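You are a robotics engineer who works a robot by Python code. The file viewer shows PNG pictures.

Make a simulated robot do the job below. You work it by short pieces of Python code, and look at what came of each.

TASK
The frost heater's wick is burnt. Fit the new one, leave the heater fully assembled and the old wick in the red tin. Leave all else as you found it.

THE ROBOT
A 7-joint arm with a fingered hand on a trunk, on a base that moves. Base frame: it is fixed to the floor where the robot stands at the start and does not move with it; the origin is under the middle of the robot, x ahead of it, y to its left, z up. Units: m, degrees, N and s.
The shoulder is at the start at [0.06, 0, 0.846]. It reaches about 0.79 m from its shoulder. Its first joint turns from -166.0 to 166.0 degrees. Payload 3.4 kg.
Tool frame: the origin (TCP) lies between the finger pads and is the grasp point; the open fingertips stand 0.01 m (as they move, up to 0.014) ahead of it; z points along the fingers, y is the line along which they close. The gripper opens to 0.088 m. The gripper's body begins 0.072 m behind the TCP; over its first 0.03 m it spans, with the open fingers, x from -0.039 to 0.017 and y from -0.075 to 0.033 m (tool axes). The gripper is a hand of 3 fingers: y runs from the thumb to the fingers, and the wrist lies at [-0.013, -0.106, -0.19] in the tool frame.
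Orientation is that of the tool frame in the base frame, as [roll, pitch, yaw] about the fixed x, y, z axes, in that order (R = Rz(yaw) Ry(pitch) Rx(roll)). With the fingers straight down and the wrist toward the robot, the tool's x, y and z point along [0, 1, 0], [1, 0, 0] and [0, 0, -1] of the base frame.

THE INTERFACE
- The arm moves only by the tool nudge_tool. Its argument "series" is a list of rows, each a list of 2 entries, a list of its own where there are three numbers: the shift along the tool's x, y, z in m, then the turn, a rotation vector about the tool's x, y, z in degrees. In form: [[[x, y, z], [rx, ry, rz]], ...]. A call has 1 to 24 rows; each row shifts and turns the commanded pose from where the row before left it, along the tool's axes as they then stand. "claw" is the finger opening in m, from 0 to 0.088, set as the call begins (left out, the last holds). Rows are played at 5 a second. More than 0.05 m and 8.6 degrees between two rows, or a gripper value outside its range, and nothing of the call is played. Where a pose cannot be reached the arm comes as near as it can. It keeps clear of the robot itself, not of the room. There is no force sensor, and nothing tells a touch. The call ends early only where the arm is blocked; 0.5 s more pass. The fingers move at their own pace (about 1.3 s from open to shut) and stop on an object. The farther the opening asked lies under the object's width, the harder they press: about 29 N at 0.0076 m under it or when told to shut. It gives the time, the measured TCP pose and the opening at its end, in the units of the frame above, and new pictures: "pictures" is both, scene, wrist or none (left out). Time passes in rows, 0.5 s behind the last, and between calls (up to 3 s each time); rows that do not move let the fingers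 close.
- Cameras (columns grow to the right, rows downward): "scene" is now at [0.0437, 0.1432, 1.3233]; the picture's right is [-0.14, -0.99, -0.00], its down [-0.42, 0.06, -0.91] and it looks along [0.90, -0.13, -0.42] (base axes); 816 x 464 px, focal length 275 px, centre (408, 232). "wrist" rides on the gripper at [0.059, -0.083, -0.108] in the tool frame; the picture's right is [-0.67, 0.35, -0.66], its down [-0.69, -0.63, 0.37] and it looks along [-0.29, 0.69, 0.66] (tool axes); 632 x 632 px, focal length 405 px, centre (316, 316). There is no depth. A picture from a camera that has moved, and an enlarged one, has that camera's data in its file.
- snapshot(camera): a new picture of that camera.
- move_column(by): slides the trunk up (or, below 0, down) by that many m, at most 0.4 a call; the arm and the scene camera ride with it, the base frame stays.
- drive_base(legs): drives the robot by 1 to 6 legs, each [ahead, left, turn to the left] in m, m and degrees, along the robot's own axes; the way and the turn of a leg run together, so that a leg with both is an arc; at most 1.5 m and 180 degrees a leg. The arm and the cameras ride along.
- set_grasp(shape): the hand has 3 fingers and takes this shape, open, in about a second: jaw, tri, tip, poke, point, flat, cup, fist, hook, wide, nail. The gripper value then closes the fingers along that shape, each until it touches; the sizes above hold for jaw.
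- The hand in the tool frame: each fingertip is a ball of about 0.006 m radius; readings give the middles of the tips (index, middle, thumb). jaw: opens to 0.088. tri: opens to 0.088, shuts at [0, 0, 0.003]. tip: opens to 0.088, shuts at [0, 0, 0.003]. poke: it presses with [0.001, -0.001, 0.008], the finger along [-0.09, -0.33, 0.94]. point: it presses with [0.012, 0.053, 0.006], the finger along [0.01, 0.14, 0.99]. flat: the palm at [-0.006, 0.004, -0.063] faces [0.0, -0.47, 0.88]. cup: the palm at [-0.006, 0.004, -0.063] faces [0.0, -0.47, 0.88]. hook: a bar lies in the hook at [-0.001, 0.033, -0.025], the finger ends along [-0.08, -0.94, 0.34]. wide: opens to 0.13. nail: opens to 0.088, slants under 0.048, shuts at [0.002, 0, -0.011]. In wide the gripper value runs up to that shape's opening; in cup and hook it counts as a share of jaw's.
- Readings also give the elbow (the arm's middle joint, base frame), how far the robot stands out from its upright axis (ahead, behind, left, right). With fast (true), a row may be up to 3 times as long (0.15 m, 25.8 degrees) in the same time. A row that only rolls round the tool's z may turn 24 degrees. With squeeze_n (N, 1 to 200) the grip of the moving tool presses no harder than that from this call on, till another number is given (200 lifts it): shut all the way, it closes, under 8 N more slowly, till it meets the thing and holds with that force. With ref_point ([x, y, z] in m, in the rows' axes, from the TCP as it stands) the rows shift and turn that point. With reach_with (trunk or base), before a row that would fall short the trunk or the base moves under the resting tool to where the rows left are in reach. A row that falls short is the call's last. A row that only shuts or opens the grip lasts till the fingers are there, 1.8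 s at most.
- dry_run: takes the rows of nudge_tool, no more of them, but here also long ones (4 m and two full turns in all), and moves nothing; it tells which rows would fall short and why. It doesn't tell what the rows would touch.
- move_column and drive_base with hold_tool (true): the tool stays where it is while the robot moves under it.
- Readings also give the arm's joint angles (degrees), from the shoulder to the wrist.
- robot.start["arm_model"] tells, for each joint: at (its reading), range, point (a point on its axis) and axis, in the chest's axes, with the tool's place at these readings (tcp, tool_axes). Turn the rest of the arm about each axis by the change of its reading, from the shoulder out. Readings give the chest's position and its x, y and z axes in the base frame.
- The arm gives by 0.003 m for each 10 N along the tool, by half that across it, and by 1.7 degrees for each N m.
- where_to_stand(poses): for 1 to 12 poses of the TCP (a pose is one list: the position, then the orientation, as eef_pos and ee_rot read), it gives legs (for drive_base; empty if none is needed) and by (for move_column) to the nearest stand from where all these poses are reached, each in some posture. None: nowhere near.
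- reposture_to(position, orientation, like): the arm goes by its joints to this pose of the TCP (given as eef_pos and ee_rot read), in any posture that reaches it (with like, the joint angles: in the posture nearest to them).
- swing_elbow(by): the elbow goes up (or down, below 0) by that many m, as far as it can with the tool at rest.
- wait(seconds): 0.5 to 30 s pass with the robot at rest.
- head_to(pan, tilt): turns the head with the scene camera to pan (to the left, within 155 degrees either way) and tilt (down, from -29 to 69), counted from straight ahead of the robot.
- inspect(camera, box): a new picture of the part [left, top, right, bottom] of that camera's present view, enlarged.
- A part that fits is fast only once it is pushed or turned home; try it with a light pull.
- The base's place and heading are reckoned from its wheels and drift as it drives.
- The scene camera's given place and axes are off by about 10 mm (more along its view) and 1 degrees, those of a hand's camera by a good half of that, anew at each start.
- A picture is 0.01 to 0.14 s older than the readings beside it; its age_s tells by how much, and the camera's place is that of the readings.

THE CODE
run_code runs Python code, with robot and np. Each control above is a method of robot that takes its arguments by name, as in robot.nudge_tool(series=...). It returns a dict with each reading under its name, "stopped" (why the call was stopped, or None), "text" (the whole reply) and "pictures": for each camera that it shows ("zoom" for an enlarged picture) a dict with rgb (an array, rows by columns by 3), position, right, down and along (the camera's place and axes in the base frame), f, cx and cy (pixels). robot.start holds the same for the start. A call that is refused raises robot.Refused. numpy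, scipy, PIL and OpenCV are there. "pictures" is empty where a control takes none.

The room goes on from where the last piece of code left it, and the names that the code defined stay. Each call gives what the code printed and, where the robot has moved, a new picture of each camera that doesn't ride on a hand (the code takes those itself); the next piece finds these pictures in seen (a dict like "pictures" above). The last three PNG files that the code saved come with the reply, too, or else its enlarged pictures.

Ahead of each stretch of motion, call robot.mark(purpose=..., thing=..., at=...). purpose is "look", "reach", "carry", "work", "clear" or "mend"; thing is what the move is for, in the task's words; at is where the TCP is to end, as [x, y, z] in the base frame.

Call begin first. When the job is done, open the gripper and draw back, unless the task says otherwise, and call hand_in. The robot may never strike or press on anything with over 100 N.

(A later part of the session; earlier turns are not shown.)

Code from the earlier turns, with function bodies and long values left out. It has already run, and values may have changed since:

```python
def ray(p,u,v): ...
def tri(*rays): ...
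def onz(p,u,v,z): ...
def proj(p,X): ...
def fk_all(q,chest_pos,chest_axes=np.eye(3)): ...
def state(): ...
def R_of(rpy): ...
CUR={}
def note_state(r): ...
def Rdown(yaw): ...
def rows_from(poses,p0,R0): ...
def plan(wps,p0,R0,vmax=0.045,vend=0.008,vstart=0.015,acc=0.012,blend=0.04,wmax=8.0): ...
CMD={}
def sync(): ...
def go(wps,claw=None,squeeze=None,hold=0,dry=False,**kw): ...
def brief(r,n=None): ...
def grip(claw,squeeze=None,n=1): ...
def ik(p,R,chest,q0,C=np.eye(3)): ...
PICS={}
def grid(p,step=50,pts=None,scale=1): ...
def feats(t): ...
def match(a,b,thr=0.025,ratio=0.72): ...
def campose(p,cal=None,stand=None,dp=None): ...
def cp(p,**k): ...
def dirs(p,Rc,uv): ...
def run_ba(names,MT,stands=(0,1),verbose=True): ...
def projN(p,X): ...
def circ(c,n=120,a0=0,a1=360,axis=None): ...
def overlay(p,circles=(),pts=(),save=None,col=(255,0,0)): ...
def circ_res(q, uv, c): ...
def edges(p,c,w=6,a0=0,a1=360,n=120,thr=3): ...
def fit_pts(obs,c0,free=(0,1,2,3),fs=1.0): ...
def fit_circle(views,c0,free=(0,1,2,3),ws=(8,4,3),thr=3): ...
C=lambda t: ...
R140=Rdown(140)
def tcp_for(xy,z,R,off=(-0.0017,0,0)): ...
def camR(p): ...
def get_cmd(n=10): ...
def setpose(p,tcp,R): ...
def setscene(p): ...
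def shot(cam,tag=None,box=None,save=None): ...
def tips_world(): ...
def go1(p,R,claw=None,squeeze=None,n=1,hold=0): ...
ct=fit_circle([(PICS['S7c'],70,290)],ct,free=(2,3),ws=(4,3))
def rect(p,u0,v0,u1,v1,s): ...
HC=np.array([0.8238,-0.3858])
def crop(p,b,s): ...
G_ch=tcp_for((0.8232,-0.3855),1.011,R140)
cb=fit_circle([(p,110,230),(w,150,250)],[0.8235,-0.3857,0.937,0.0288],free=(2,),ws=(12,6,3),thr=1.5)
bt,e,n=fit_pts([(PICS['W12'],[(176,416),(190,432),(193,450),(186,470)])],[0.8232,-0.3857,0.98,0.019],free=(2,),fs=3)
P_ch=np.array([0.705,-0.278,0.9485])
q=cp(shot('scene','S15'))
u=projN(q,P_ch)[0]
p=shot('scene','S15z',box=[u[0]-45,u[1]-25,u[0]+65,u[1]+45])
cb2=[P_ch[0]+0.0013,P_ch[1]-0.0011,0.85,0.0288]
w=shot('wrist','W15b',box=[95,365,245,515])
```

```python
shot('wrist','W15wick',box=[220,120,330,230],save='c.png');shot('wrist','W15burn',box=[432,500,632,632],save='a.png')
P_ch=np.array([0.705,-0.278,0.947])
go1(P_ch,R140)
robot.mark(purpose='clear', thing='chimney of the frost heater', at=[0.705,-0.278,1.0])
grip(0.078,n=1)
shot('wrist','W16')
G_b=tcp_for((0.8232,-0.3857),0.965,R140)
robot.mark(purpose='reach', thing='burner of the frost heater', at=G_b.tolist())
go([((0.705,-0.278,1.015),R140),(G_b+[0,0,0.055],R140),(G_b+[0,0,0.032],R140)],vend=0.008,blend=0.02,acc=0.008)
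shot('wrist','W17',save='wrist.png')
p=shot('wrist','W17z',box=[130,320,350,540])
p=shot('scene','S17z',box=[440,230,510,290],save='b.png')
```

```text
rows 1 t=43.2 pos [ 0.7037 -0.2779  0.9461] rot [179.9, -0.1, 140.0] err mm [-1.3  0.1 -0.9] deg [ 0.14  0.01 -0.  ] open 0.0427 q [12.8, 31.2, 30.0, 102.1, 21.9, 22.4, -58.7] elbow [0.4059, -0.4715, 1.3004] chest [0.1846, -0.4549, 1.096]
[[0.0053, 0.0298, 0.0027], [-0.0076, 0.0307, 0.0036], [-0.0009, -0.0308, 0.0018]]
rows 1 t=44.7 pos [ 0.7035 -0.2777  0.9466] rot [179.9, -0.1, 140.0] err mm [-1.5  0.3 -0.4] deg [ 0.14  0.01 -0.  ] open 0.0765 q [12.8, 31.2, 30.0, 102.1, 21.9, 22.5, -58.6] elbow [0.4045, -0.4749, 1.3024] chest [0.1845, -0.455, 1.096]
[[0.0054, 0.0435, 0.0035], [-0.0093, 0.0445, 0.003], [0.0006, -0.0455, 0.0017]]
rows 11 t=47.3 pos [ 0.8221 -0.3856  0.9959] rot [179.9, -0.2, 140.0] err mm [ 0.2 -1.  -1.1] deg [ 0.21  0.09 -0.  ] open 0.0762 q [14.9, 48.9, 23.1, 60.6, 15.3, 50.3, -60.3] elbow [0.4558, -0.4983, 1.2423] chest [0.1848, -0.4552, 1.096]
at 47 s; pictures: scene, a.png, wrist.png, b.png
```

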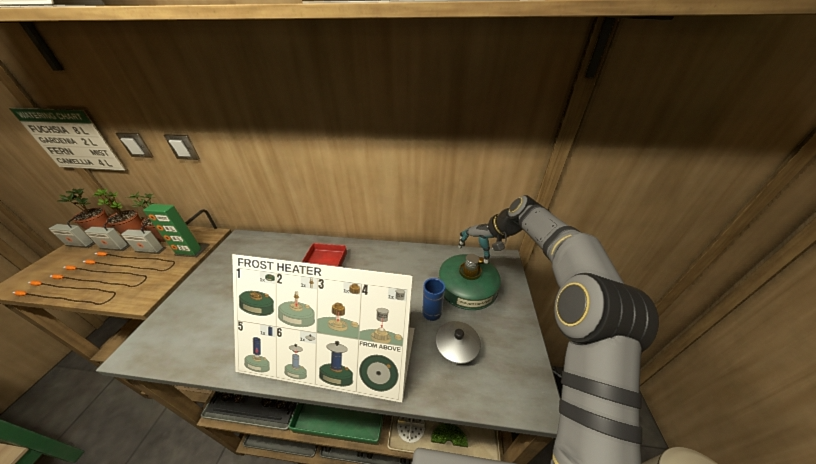

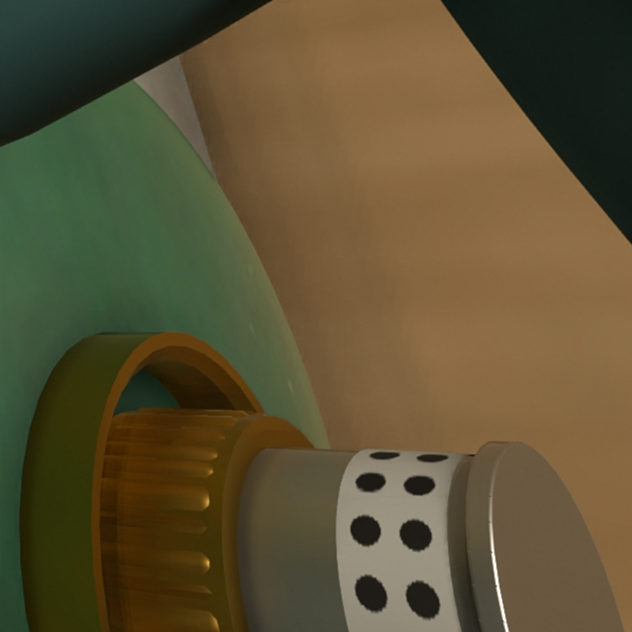

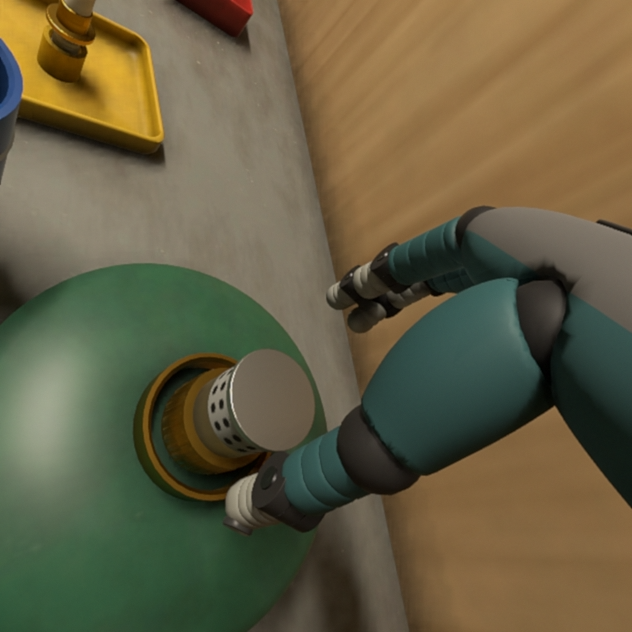

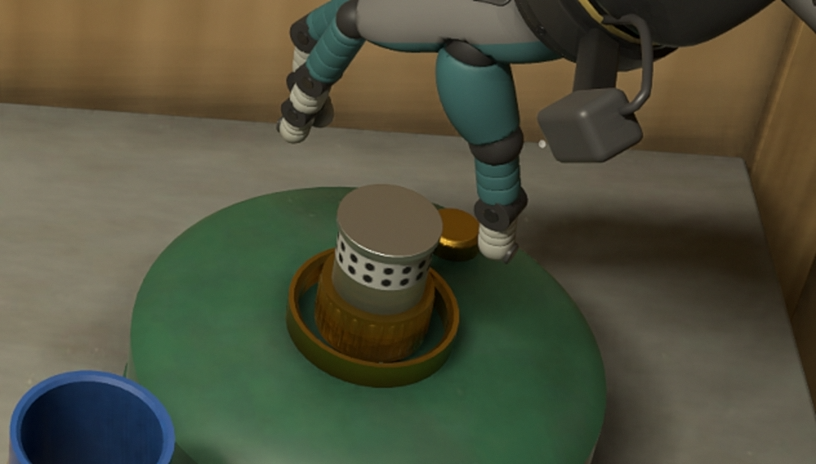

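```python
bt,e,n=fit_pts([(PICS['W15burn'],[(505,441),(490,500),(495,570),(505,625),(560,475),(600,550),(625,625)]),(PICS['W17'],[(232,390),(265,349),(314,405),(280,451)]),(PICS['S17z'],[(337,215),(385,185),(442,225),(392,255)])],[0.8232,-0.3857,0.975,0.019],fs=3);print(bt,e)
bt=fit_circle([PICS['W15burn'],PICS['W17z'],PICS['S17z']],bt,ws=(5,3))
ring,e,n=fit_pts([(PICS['W15burn'],[(92,520),(100,430),(125,360),(170,332),(220,360),(260,408),(97,610)]),(PICS['W17'],[(142,425),(160,375),(205,353),(165,482),(205,502)]),(PICS['S17z'],[(288,295),(310,260),(330,345),(385,367),(440,350),(460,315)])],[0.8232,-0.3857,0.926,0.0334],fs=3);print(ring,e)
ring=fit_circle([(PICS['W15burn'],30,200),(PICS['W17z'],70,280),(PICS['S17z'],50,300)],ring,ws=(4,3))
bb,e,n=fit_pts([(PICS['W15burn'],[(265,448),(245,480),(237,540),(243,610)]),(PICS['W17'],[(193,415),(200,440),(220,455),(198,395)]),(PICS['S17z'],[(334,285),(350,307),(380,316),(410,310)])],[*bt[:2],0.94,0.0175],free=(2,3),fs=3);print('burner bottom',bb,e)
cs,e,n=fit_pts([(PICS['W15burn'],[(255,416),(230,450),(222,520),(226,600),(300,432)])],[*bt[:2],0.94,0.022],free=(2,3),fs=3);print('collar shoulder',cs,e)
overlay(PICS['W15burn'],[bt,ring,bb,cs],save='a.png');overlay(PICS['W17z'],[bt,ring,bb,cs],save='b.png');overlay(PICS['S17z'],[bt,ring,bb,cs],save='c.png');
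```

```text
[ 0.8223 -0.385   0.9739  0.0201] 0.8926174916862156
circle [ 0.8217 -0.3852  0.9739  0.0198] med px 0.64 281
[ 0.8218 -0.3856  0.9269  0.0334] 0.9579219354708337
circle [ 0.8219 -0.3853  0.9271  0.0333] med px 0.26 325
burner bottom [ 0.8217 -0.3852  0.94    0.0178] 0.9430925264859294
collar shoulder [ 0.8217 -0.3852  0.9399  0.022 ] 0.9157034895253457
at 47 s; pictures: a.png, b.png, c.png
```

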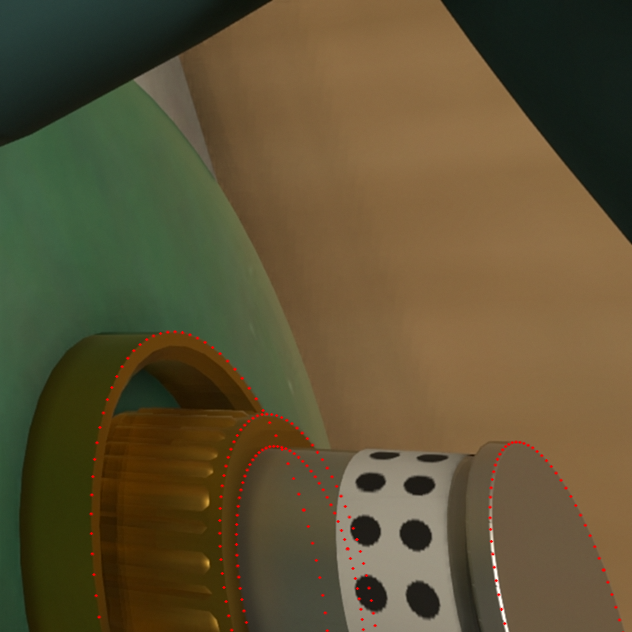

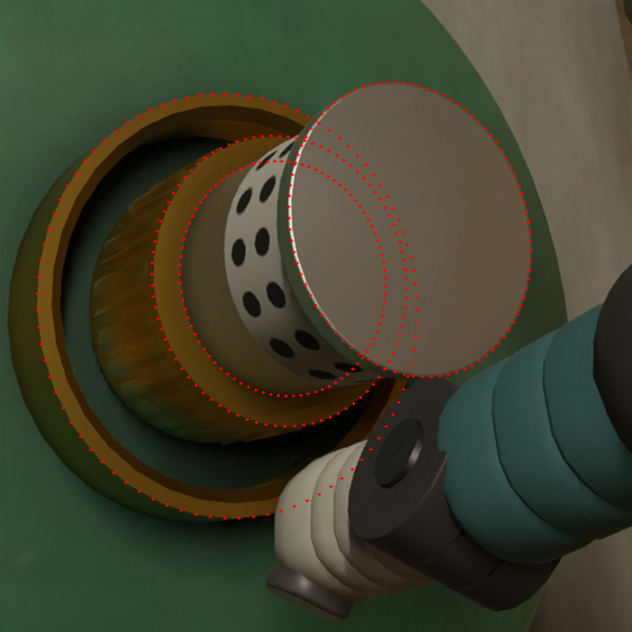

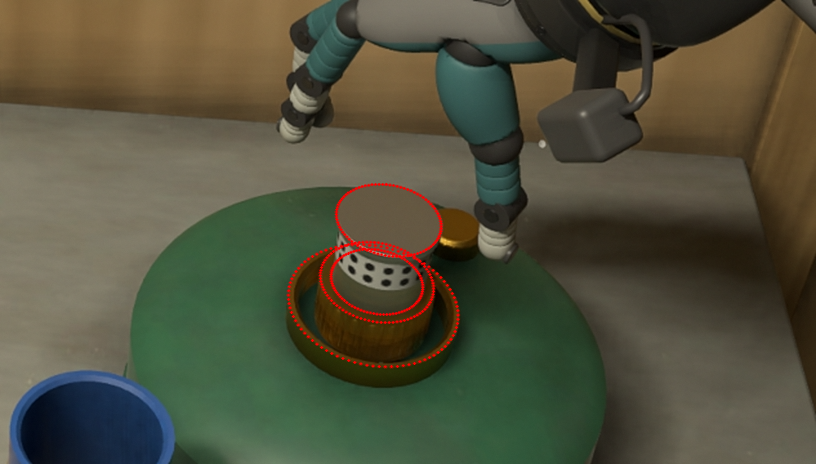

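```python
HC=np.array([0.8218,-0.3853])
G_b=tcp_for(HC,0.961,R140)
go([(G_b,R140)],claw=0.055,vstart=0.01,vend=0.006,acc=0.005)
grip(0.0,squeeze=22,n=1)
shot('wrist','W18');shot('wrist','W18z',box=[170,290,390,510],save='a.png')
P_b=np.array([0.63,-0.46,0.8715])
robot.mark(purpose='carry', thing='burner of the frost heater', at=P_b.tolist())
go([(G_b+[0,0,0.035],R140)],vstart=0.004,acc=0.003,vend=0.008)
print(CUR['r']['fingertips'])
shot('wrist','W19',save='wrist.png');shot('wrist','W19z',box=[170,290,390,510])
p=shot('scene','S19z',box=[440,230,510,290],save='b.png')
```

```text
rows 5 t=49.0 pos [ 0.8218 -0.3853  0.96  ] rot [179.9, -0.2, 140.0] err mm [ 1.3 -1.1 -1. ] deg [ 0.21  0.09 -0.  ] open 0.0536 q [15.6, 51.5, 23.6, 63.5, 15.7, 45.6, -62.9] elbow [0.4633, -0.5004, 1.2343] chest [0.1848, -0.4551, 1.096]
rows 1 t=50.6 pos [ 0.8216 -0.3856  0.96  ] rot [179.9, -0.2, 140.0] err mm [ 1.1 -1.4 -1. ] deg [ 0.21  0.09 -0.  ] open 0.0294 q [15.7, 51.4, 23.6, 63.6, 15.7, 45.5, -62.9] elbow [0.4617, -0.5019, 1.2345] chest [0.1848, -0.4552, 1.096]
[[0.005, 0.0202, 0.0035], [-0.0104, 0.0188, 0.003], [-0.0004, -0.0207, 0.0017]]
rows 5 t=52.1 pos [ 0.8207 -0.3842  0.9959] rot [179.9, -0.1, 140.0] err mm [ 0.2  0.  -0.1] deg [ 0.14  0.01 -0.  ] open 0.0248 q [15.1, 48.6, 23.3, 61.3, 15.3, 49.8, -60.3] elbow [0.4557, -0.4971, 1.245] chest [0.1848, -0.4551, 1.096]
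[[0.0041, 0.0197, 0.0028], [-0.0107, 0.0192, 0.0032], [-0.0004, -0.0207, 0.0017]]
at 52 s; pictures: scene, a.png, wrist.png, b.png
```

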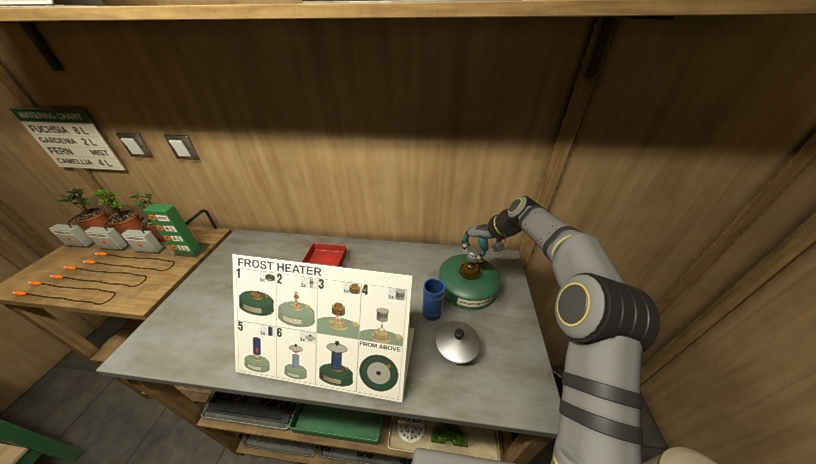

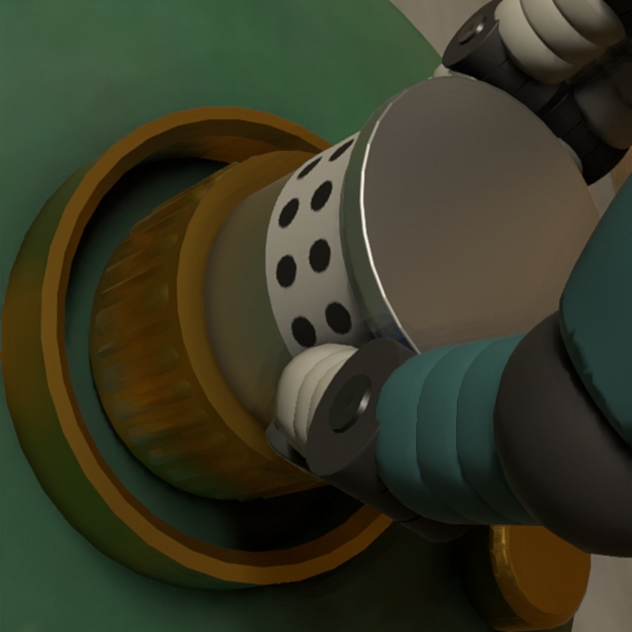

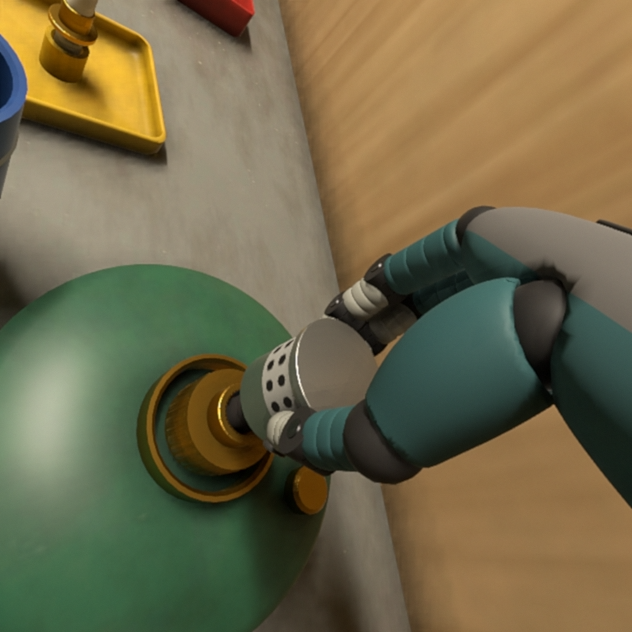

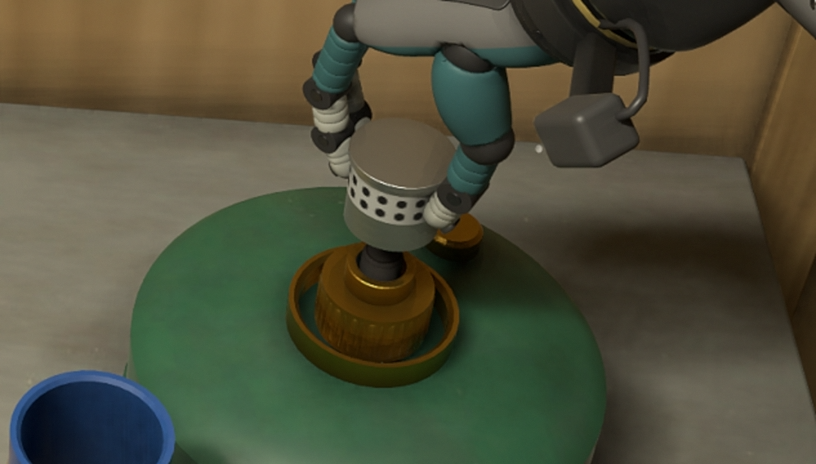

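```python
b18=fit_circle([(PICS['W18z'],0,220)],bt,free=(0,1,2),ws=(10,5,3));b19=fit_circle([(PICS['W19z'],0,220)],bt+[0,0,0.035,0],free=(0,1,2),ws=(14,5,3))
P_b=np.array([0.63,-0.46,0.8712])
go([((0.71,-0.43,1.005),R140),((0.63,-0.46,0.95),R140),(P_b,R140)],vend=0.004,acc=0.008)
print(CUR['r']['fingertips'])
shot('wrist','W20',save='wrist.png');p=shot('wrist','W20z',box=[170,290,390,510])
b20=fit_circle([(p,0,220)],np.array(b19)+[*(P_b-G_b-[0,0,0.035]),0],free=(0,1,2),ws=(14,5,3))
overlay(p,[b20,[b20[0],b20[1],0.85,0.018]],save='a.png');
```

```text
circle [ 0.8217 -0.3846  0.9735  0.0198] med px 0.47 105
circle [ 0.8225 -0.385   1.0077  0.0198] med px 0.26 100
rows 13 t=55.0 pos [ 0.6294 -0.461   0.871 ] rot [179.8, -0.1, 140.0] err mm [-0.6 -1.  -0.2] deg [ 0.22 -0.05 -0.  ] open 0.0247 q [51.0, 34.2, 37.6, 121.0, 41.3, 22.9, -108.1] elbow [0.3656, -0.5738, 1.2948] chest [0.1843, -0.4555, 1.096]
[[0.0041, 0.0197, 0.0028], [-0.0107, 0.0192, 0.0032], [-0.0006, -0.0205, 0.0022]]
circle [ 0.6314 -0.4609  0.8835  0.0198] med px 0.23 110
at 55 s; pictures: scene, wrist.png, a.png
```

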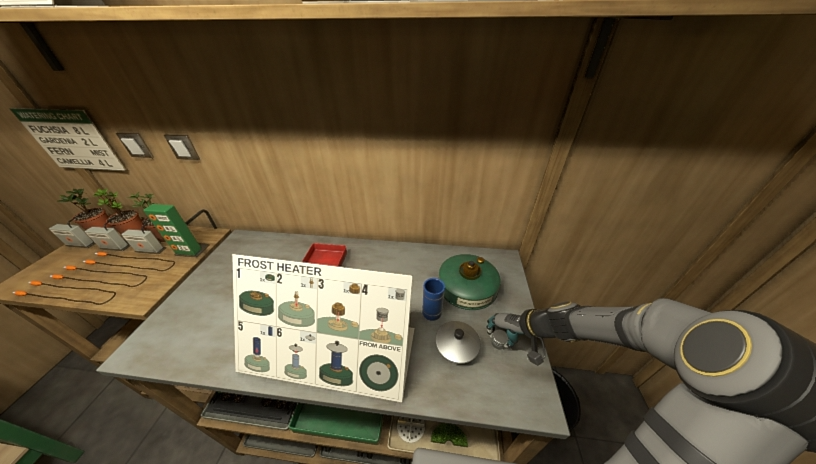

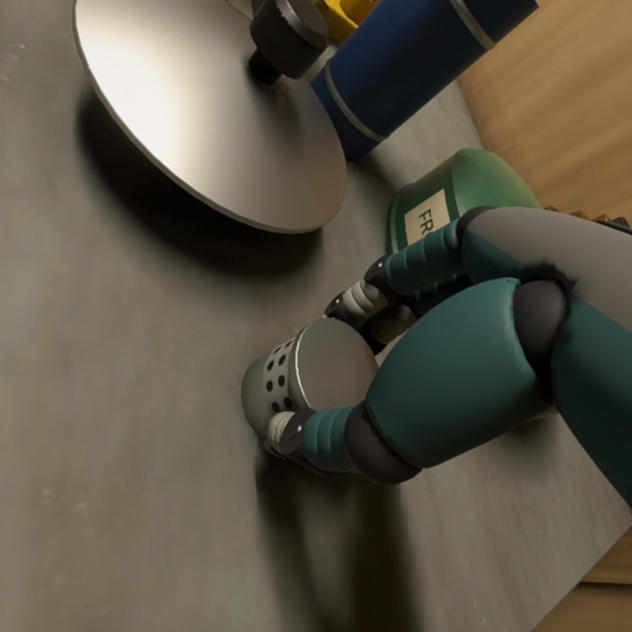

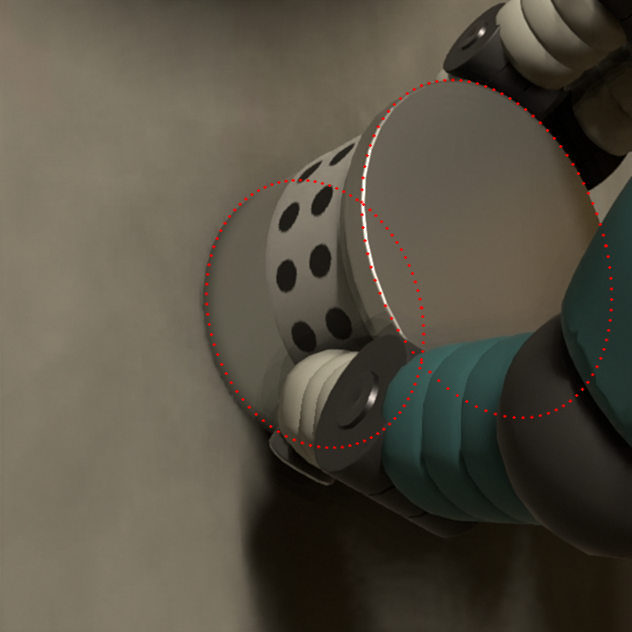

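```python
shot('scene','S20z',box=[440,240,510,290],save='c.png')
robot.mark(purpose='clear', thing='burner of the frost heater', at=[0.63,-0.46,0.93])
grip(0.055,n=1)
p=shot('wrist','W21z',box=[170,290,390,510]);b21=fit_circle([(p,0,220)],b20,free=(0,1,2),ws=(14,5,3))
G_c=tcp_for(HC,0.9378,R140)
robot.mark(purpose='reach', thing='collar of the frost heater', at=G_c.tolist())
go([((0.63,-0.46,0.95),R140),((0.73,-0.425,1.0),R140),(G_c+[0,0,0.06],R140),(G_c+[0,0,0.03],R140)],claw=0.06,vend=0.008,blend=0.025,acc=0.008)
shot('wrist','W22',save='wrist.png')
p=shot('wrist','W22z',box=[130,320,350,540],save='a.png')
p=shot('scene','S22z',box=[440,230,510,290],save='b.png')
```

```text
rows 1 t=56.3 pos [ 0.6293 -0.461   0.8709] rot [179.8, -0.1, 140.0] err mm [-0.7 -1.  -0.3] deg [ 0.22 -0.05 -0.  ] open 0.0533 q [51.0, 34.1, 37.6, 121.1, 41.3, 22.8, -108.1] elbow [0.3656, -0.5738, 1.2948] chest [0.1843, -0.4554, 1.096]
[[0.0051, 0.032, 0.0032], [-0.0094, 0.0329, 0.004], [0.0002, -0.0341, 0.0013]]
circle [ 0.6305 -0.4615  0.8842  0.0198] med px 0.29 110
rows 13 t=59.4 pos [ 0.8213 -0.3849  0.9675] rot [180.0, -0.1, 140.1] err mm [ 0.8 -0.7 -0.3] deg [0.06 0.08 0.1 ] open 0.0585 q [15.4, 50.9, 23.7, 63.0, 15.2, 46.3, -62.1] elbow [0.4613, -0.4982, 1.2349] chest [0.1848, -0.4552, 1.096]
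at 59 s; pictures: scene, wrist.png, a.png, b.png
```

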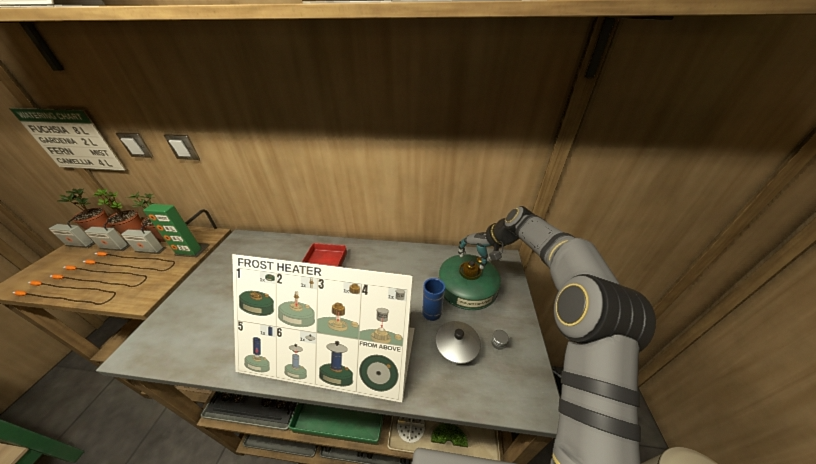

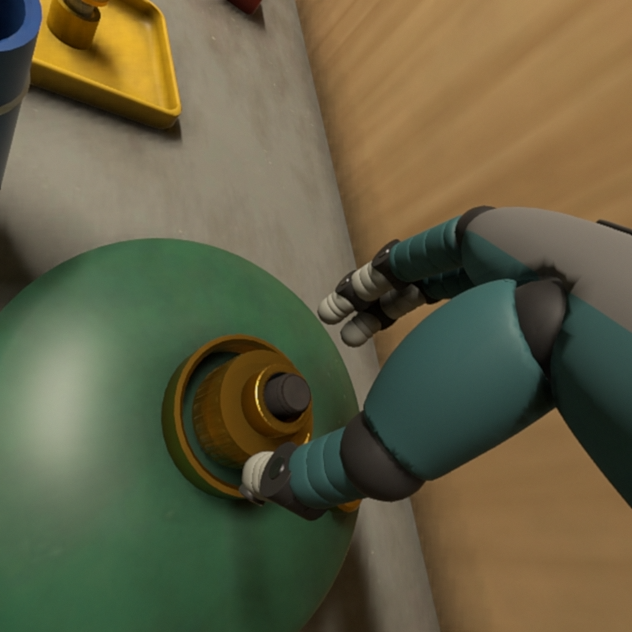

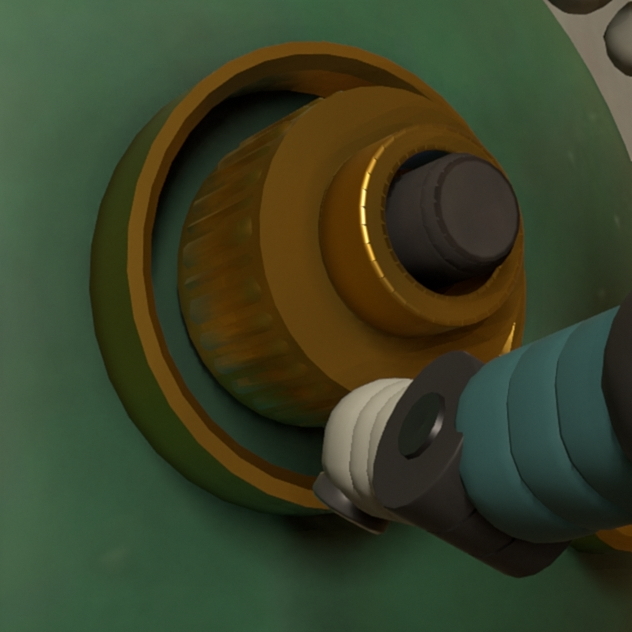

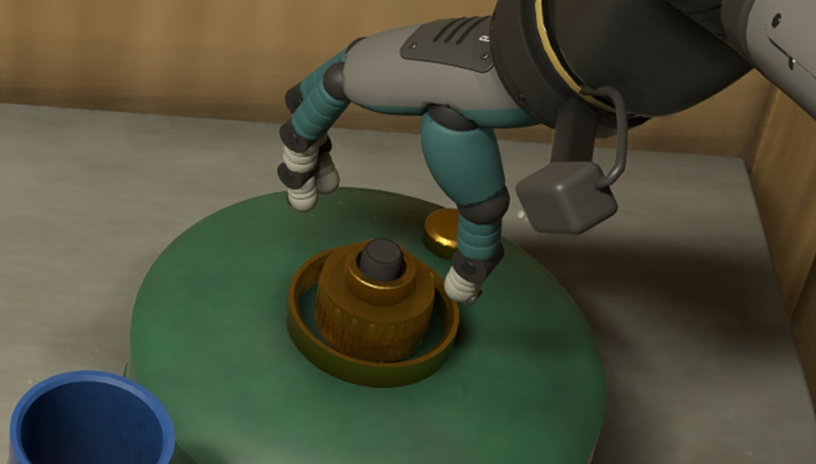

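```python
p=PICS['W22z']
r22=fit_circle([(p,60,250)],ring,free=(0,1,2),ws=(8,4,3));print('ring',ring)
X=r22[:2]
def fz(pts,z,r,name,free=(2,3),p=p,X=X):
    c,e,n=fit_pts([(p,pts)],[X[0],X[1],z,r],free=free,fs=3);print(name,c,round(e,2));return c
cs22=fz([(259,230),(275,155),(320,100),(380,86),(275,305),(310,358),(345,388),(524,290)],0.94,0.022,'shoulder')
cb22=fz([(178,280),(190,340),(230,398),(290,425),(187,215)],0.917,0.0225,'collar bottom')
ct22=fz([(360,215),(372,160),(420,126),(378,275),(450,325),(500,303)],0.95,0.0135,'boss top outer')
ci22=fz([(386,215),(398,168),(430,150),(400,262),(450,295),(490,280)],0.95,0.01,'boss inner')
wt22=fz([(440,205),(450,170),(475,158),(510,183),(519,220),(505,255),(470,262),(447,238)],0.96,0.007,'wick top')
tf22=fz([(91,280),(100,360),(140,440),(200,492),(270,513),(105,200)],0.917,0.0334,'ring foot')
overlay(p,[r22,cs22,cb22,ct22,ci22,wt22,tf22],save='a.png');
```

```text
circle [ 0.821  -0.3858  0.9268  0.0333] med px 0.25 120
ring [ 0.8219 -0.3853  0.9271  0.0333]
shoulder [ 0.821  -0.3858  0.9399  0.022 ] 0.6
collar bottom [ 0.821  -0.3858  0.9164  0.0218] 1.24
boss top outer [ 0.821  -0.3858  0.9493  0.0132] 0.08
boss inner [ 0.821  -0.3858  0.9499  0.0097] 0.5
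wick top [ 0.821  -0.3858  0.9567  0.0067] 1.04
ring foot [ 0.821  -0.3858  0.9136  0.033 ] 2.57
at 59 s; pictures: a.png
```

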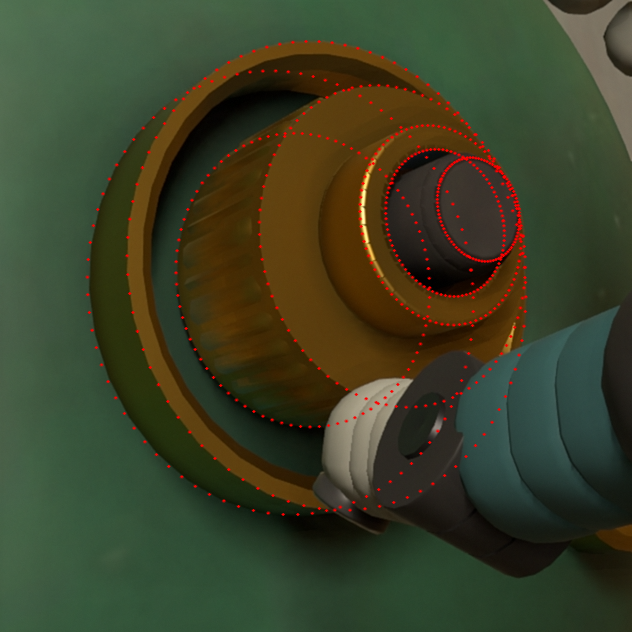

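```python
G_c=tcp_for((0.8213,-0.3856),0.9378,R140)
go([(G_c,R140)],vstart=0.01,vend=0.005,acc=0.005)
grip(0.0,squeeze=24,n=1)
p=shot('wrist','W23z',box=[170,290,390,510],save='a.png')
r23=fit_circle([(p,60,250)],r22,free=(0,1,2),ws=(10,4,3))
P_c=np.array([0.69,-0.515,0.872])
robot.mark(purpose='carry', thing='collar of the frost heater', at=P_c.tolist())
go([(G_c+[0,0,0.012],R140)],vstart=0.004,acc=0.001,vend=0.004)
print(CUR['r']['fingertips'])
shot('wrist','W24z',box=[170,290,390,510],save='c.png')
p=shot('scene','S24z',box=[440,230,510,290],save='b.png')
```

```text
rows 5 t=60.8 pos [ 0.8203 -0.3854  0.9381] rot [180.0, -0.2, 140.1] err mm [ 0.3 -0.9  0.3] deg [0.13 0.15 0.1 ] open 0.0585 q [16.0, 53.4, 24.2, 64.8, 15.5, 42.7, -64.3] elbow [0.4668, -0.5061, 1.2234] chest [0.1849, -0.4552, 1.096]
rows 1 t=62.6 pos [ 0.82   -0.3851  0.938 ] rot [179.9, -0.1, 140.1] err mm [ 0.  -0.6  0.2] deg [0.14 0.01 0.1 ] open 0.0329 q [16.1, 53.4, 24.2, 64.9, 15.5, 42.7, -64.4] elbow [0.4668, -0.5061, 1.2234] chest [0.1848, -0.455, 1.096]
[[0.0049, 0.0243, 0.0026], [-0.0096, 0.0247, 0.0044], [-0.0017, -0.024, 0.0018]]
circle [ 0.8218 -0.3857  0.927   0.0333] med px 0.25 116
rows 3 t=63.8 pos [ 0.8231 -0.3866  0.9482] rot [179.8, 0.0, 140.1] err mm [ 3.1 -2.1 -1.6] deg [ 0.15 -0.13  0.1 ] open 0.0253 q [15.9, 52.5, 24.1, 64.2, 15.4, 43.8, -63.6] elbow [0.465, -0.5027, 1.2298] chest [0.1847, -0.4541, 1.0964]
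[[0.0052, 0.0151, 0.0018], [-0.0102, 0.0228, 0.0045], [0.0005, -0.0175, 0.0007]]
at 64 s; pictures: scene, a.png, c.png, b.png
```

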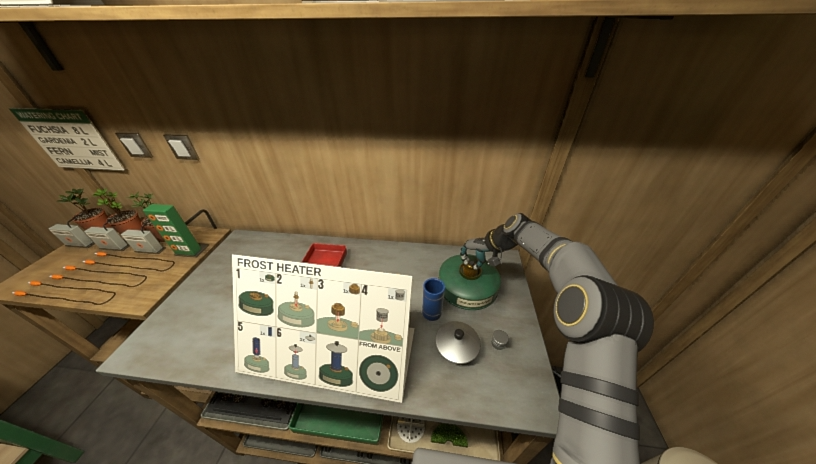

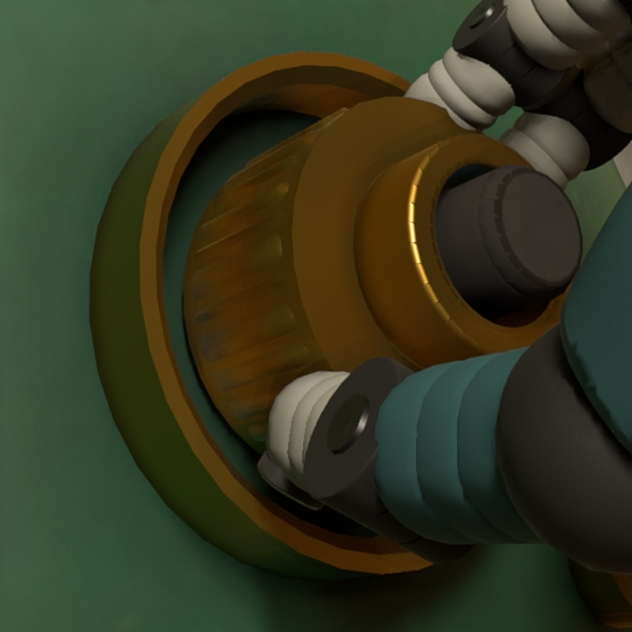

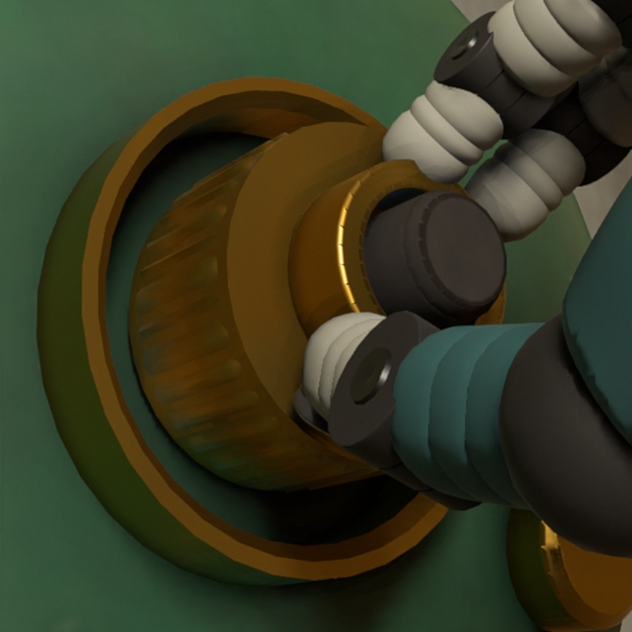

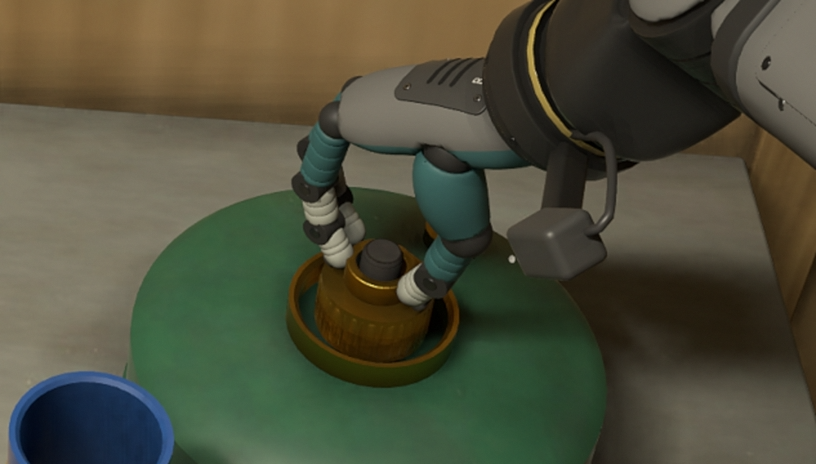

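```python
def play(poses,claw=None,squeeze=None,dry=False):
    r=None
    for k in range(0,len(poses),24):
        part=poses[k:k+24];rows=rows_from(part,CMD['p'],CMD['R'])
        if dry: print(robot.dry_run(series=rows)['text']);return
        a=dict(series=rows)
        if claw is not None and k==0:a['claw']=claw
        if squeeze is not None and k==0:a['squeeze_n']=squeeze
        r=robot.nudge_tool(**a);note_state(r);CMD['p'],CMD['R']=part[-1][0].copy(),part[-1][1].copy()
        if r['stopped']: print('STOPPED',r['stopped']);print(r['text']);break
    brief(r,len(poses));print(r['fingertips']);return r
def spin(c,yaws,zs,off=(-0.0017,0,0)):
    zs=np.broadcast_to(zs,np.shape(yaws))
    return [(tcp_for(c,z,Rdown(y),off),Rdown(y)) for y,z in zip(yaws,zs)]
CC=np.array([0.8215,-0.3856])
for y1 in (50,30,20):
    ys=np.linspace(140,y1,17)[1:];play(spin(CC,ys,np.linspace(0.955,0.938,16)),dry=True)
    q,e,pts=ik(tcp_for(CC,0.938,Rdown(y1)),Rdown(y1),np.array([0.1848,-0.4551,1.096]),np.array(CUR['r']['joint angles']));print(np.round(q),e,pts[3:])
play(spin(CC,np.linspace(140,175,6)[1:],0.95),dry=True)
tb24=fit_circle([(PICS['S24z'],50,300)],ring,free=(0,1),ws=(4,3));fit_circle([(PICS['S22z'],50,300)],ring,free=(0,1),ws=(4,3));
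shot('scene','S24t',box=[425,240,515,315]);
```

```text
every row is in reach
fingertips at the last pose, as now bent (base frame): [[0.839, -0.391, 0.936], [0.834, -0.406, 0.934], [0.81, -0.374, 0.937]]
[-41.  56. -45.  71.   8.  41.  54.] 0.0005482235812086988 [[ 0.4347 -0.3211  1.22  ]
 [ 0.5382 -0.3084  1.2071]
 [ 0.7332 -0.3259  1.1278]
 [ 0.7655 -0.353   1.0719]]
every row is in reach
fingertips at the last pose, as now bent (base frame): [[0.836, -0.396, 0.936], [0.826, -0.409, 0.934], [0.815, -0.37, 0.937]]
[-35.  62. -38.  56.  -4.  60.  79.] 0.00047449092750295014 [[ 0.4559 -0.3332  1.1959]
 [ 0.558  -0.3088  1.1923]
 [ 0.759  -0.2993  1.1278]
 [ 0.78   -0.3358  1.0719]]
every row is in reach
fingertips at the last pose, as now bent (base frame): [[0.833, -0.398, 0.936], [0.821, -0.409, 0.934], [0.817, -0.369, 0.937]]
[-30.  66. -33.  44.  -8.  71.  89.] 0.00044068261892757344 [[ 0.4712 -0.3462  1.1752]
 [ 0.5717 -0.3158  1.1795]
 [ 0.7749 -0.2898  1.1278]
 [ 0.7893 -0.3294  1.0719]]
would fall short: row 5 (row 5: the arm is stretched; short by 0.001 m and 4.0 degrees; no clear posture reaches the last pose from here; it does with the base 0.1 m ahead and 0.0 to the left; it does with the tool turned by [-1.0, -15.0, 0.0] degrees about the base axes; with reach_with the robot looks for a place from which the rows are in reach)
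fingertips at the last pose, as now bent (base frame): [[0.817, -0.369, 0.948], [0.832, -0.365, 0.946], [0.819, -0.403, 0.949]]
circle [ 0.8216 -0.3856  0.9271  0.0333] med px 0.26 119
circle [ 0.8216 -0.3856  0.9271  0.0333] med px 0.21 110
at 64 s; pictures: scene, 182_zoom.png
```

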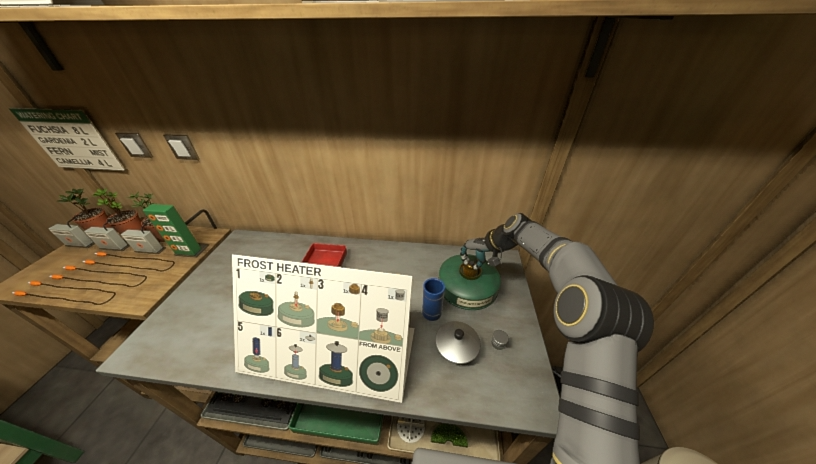

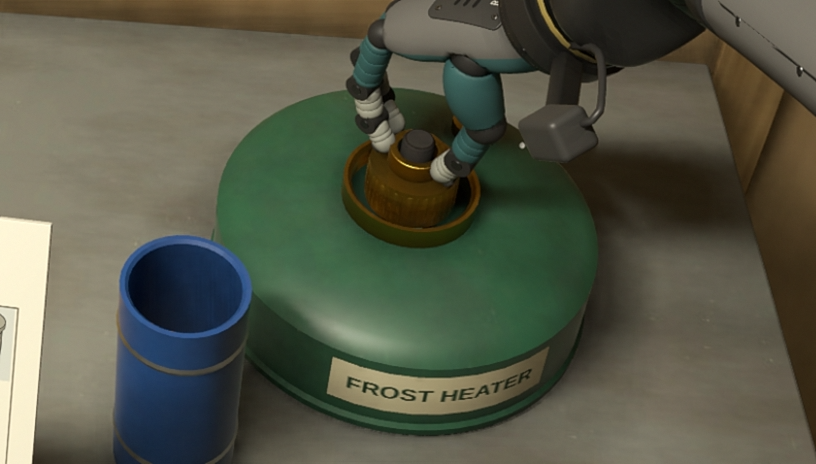

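```python
robot.mark(purpose='reach', thing='collar of the frost heater', at=tcp_for(CC,0.9372,Rdown(45)).tolist())
grip(0.06,n=1)
ys=np.r_[np.linspace(140,45,13)[1:],45,45];zs=np.r_[np.linspace(0.95,0.946,12),0.9405,0.9372]
play(spin(CC,ys,zs))
shot('wrist','W25',save='wrist.png')
p=shot('wrist','W25z',box=[170,290,390,510])
r25=fit_circle([(p,-40,150)],r23,free=(0,1,2),ws=(14,8,4,3));overlay(p,[r25],save='a.png');
```

```text
rows 1 t=65.2 pos [ 0.8214 -0.3851  0.9493] rot [179.9, 0.0, 140.1] err mm [ 1.4 -0.6 -0.5] deg [ 0.08 -0.06  0.1 ] open 0.0607 q [15.8, 52.4, 24.0, 64.1, 15.3, 44.1, -63.4] elbow [0.465, -0.5027, 1.2298] chest [0.1847, -0.4548, 1.0961]
[[0.0054, 0.0358, 0.0042], [-0.0089, 0.0364, 0.0037], [-0.0002, -0.0366, 0.003]]
rows 14 t=68.4 pos [ 0.8225 -0.3837  0.9365] rot [-180.0, 0.0, 44.9] err mm [-0.2  0.7 -0.7] deg [ 0.   0.  -0.1] open 0.0608 q [-41.5, 59.3, -47.4, 67.3, 9.0, 45.3, 59.0] elbow [0.4385, -0.3174, 1.2096] chest [0.1841, -0.4532, 1.0965]
[[0.0054, 0.0358, 0.0042], [-0.0089, 0.0364, 0.0037], [-0.0002, -0.0366, 0.003]]
circle [ 0.8232 -0.3856  0.9268  0.0333] med px 0.26 103
at 68 s; pictures: scene, wrist.png, a.png
```

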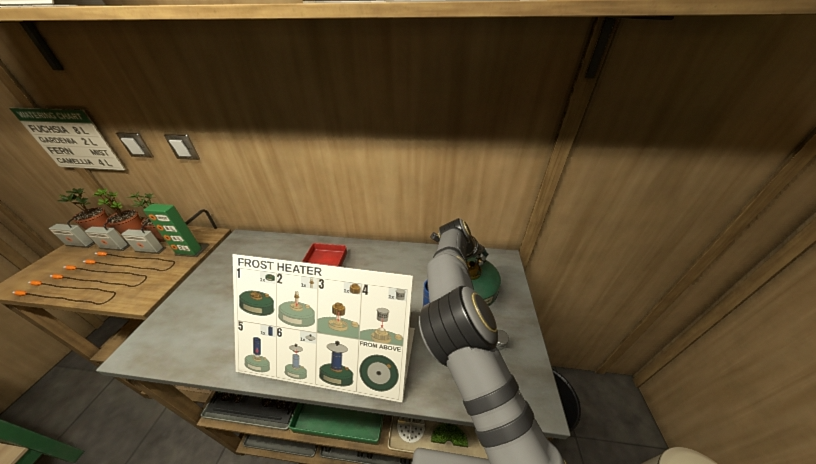

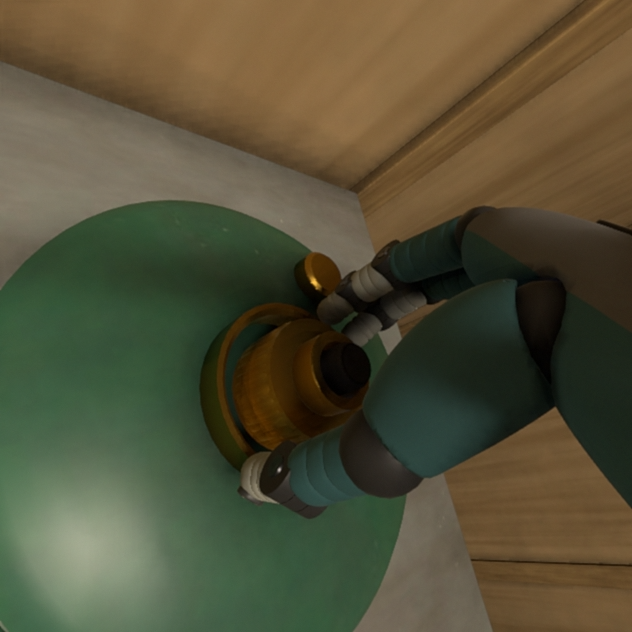

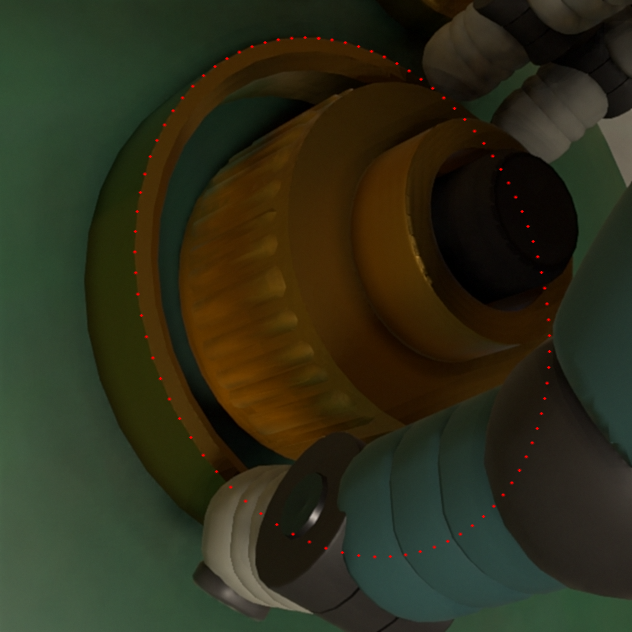

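```python
cap,e=tri(ray(cp(PICS['W25']),322,272),ray(cp(PICS['W19']),311,491),ray(cp(PICS['W12']),208,507));print(cap,e,np.degrees(np.arctan2(*(cap[:2]-CC)[::-1])))
CC45=np.array([0.8228,-0.3856])
robot.mark(purpose='work', thing='collar of the frost heater', at=tcp_for(CC,0.9372,Rdown(140)).tolist())
go1(tcp_for(CC45,0.9372,Rdown(45)),Rdown(45),claw=0.0,squeeze=28,hold=5)
shot('wrist','W26z',box=[170,290,390,510],save='a.png')
def cc(y): return CC45+(CC-CC45)*(y-45)/95
ys=[49,55,62,69,75,80]
play([(tcp_for(cc(y),0.9372,Rdown(y)),Rdown(y)) for y in ys])
p=shot('wrist','W27');overlay(p,[[*cap,0.01]],save='wrist.png')
shot('wrist','W27z',box=[170,290,390,510],save='b.png');
```

```text
[ 0.8788 -0.4237  0.9176] [0.001004739768429952, 0.0009913019992395685, 0.0013099570393727924] -33.63893125371645
rows 6 t=70.7 pos [ 0.8239 -0.3847  0.9356] rot [-180.0, 0.0, 44.9] err mm [-0.1 -0.3 -1.6] deg [ 0.   0.  -0.1] open 0.0333 q [-41.1, 59.6, -47.3, 66.6, 9.0, 45.5, 59.0] elbow [0.4408, -0.3203, 1.205] chest [0.1844, -0.4534, 1.0965]
[[0.0054, 0.0221, 0.0031], [-0.0098, 0.0242, 0.0031], [0.0009, -0.0242, 0.0026]]
rows 6 t=72.4 pos [ 0.8222 -0.3839  0.9373] rot [179.7, -0.2, 79.7] err mm [-0.4  0.   0.1] deg [ 0.14 -0.33 -0.3 ] open 0.0314 q [-26.3, 44.2, -24.7, 81.5, 8.1, 22.0, 17.1] elbow [0.4335, -0.378, 1.2599] chest [0.1845, -0.4534, 1.0964]
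[[0.0051, 0.0232, 0.0043], [-0.0088, 0.024, 0.0029], [0.0007, -0.0247, 0.0019]]
at 72 s; pictures: scene, a.png, wrist.png, b.png
```

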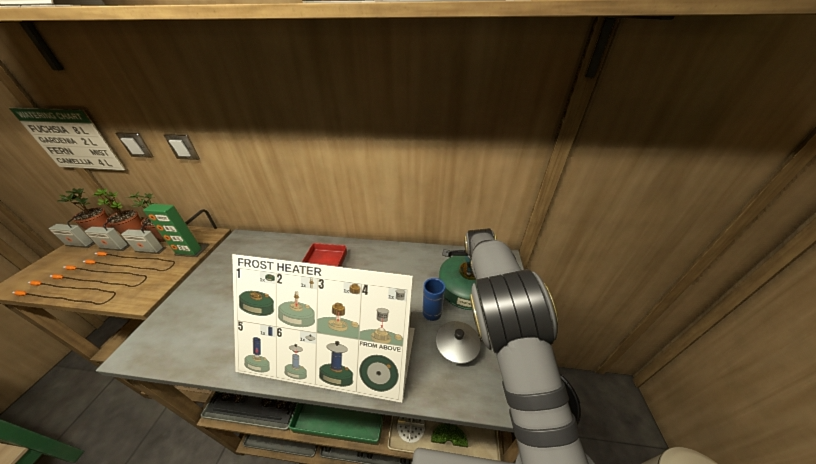

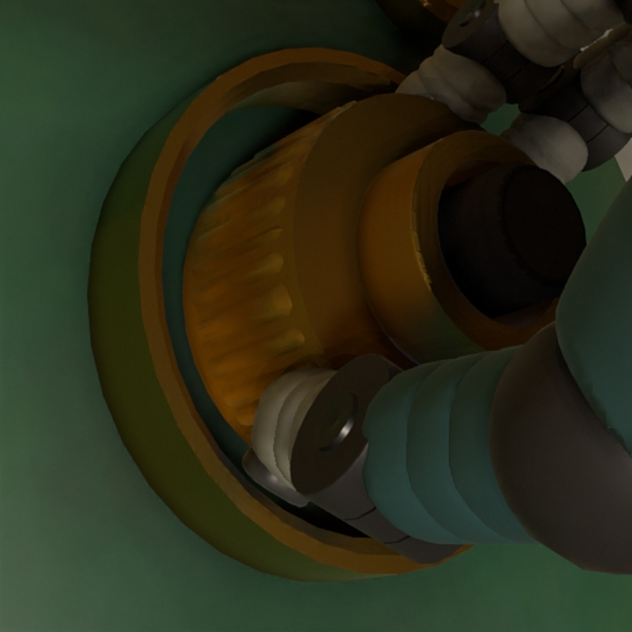

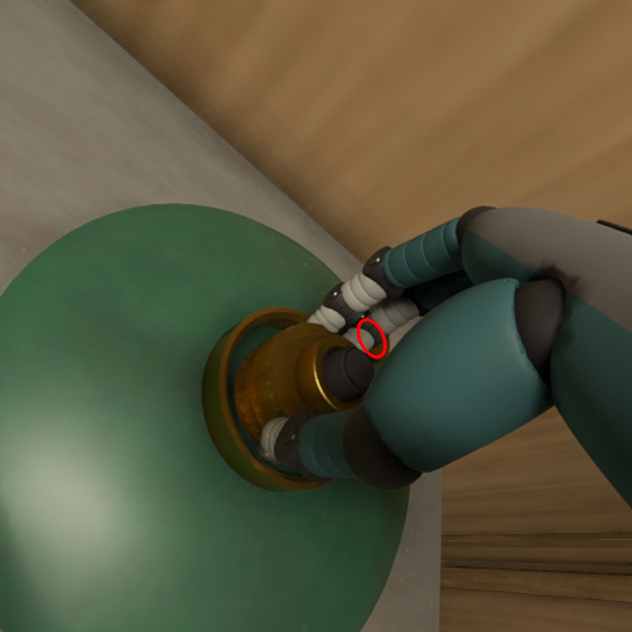

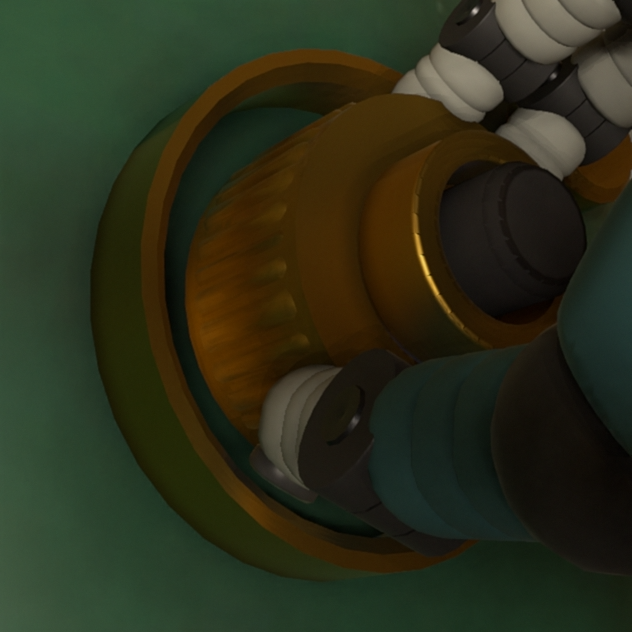

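```python
ys=[85,92,99,105,110]
play([(tcp_for(cc(y),0.9374,Rdown(y)),Rdown(y)) for y in ys])
p=shot('wrist','W28');overlay(p,[[*cap,0.01]],save='wrist.png')
shot('wrist','W28z',box=[170,290,390,510],save='b.png');shot('scene','S28t',box=[425,240,515,315],save='a.png');
```

```text
rows 5 t=73.8 pos [ 0.8224 -0.3834  0.9369] rot [179.7, 0.3, 109.8] err mm [ 1.1  0.6 -0.5] deg [-0.18 -0.38 -0.2 ] open 0.0312 q [4.2, 42.9, 10.1, 80.0, 10.9, 22.2, -27.5] elbow [0.4458, -0.4618, 1.264] chest [0.1844, -0.4535, 1.0965]
[[0.0057, 0.0235, 0.0029], [-0.0088, 0.024, 0.0029], [0.0007, -0.0247, 0.0019]]
at 74 s; pictures: scene, wrist.png, b.png, a.png
```

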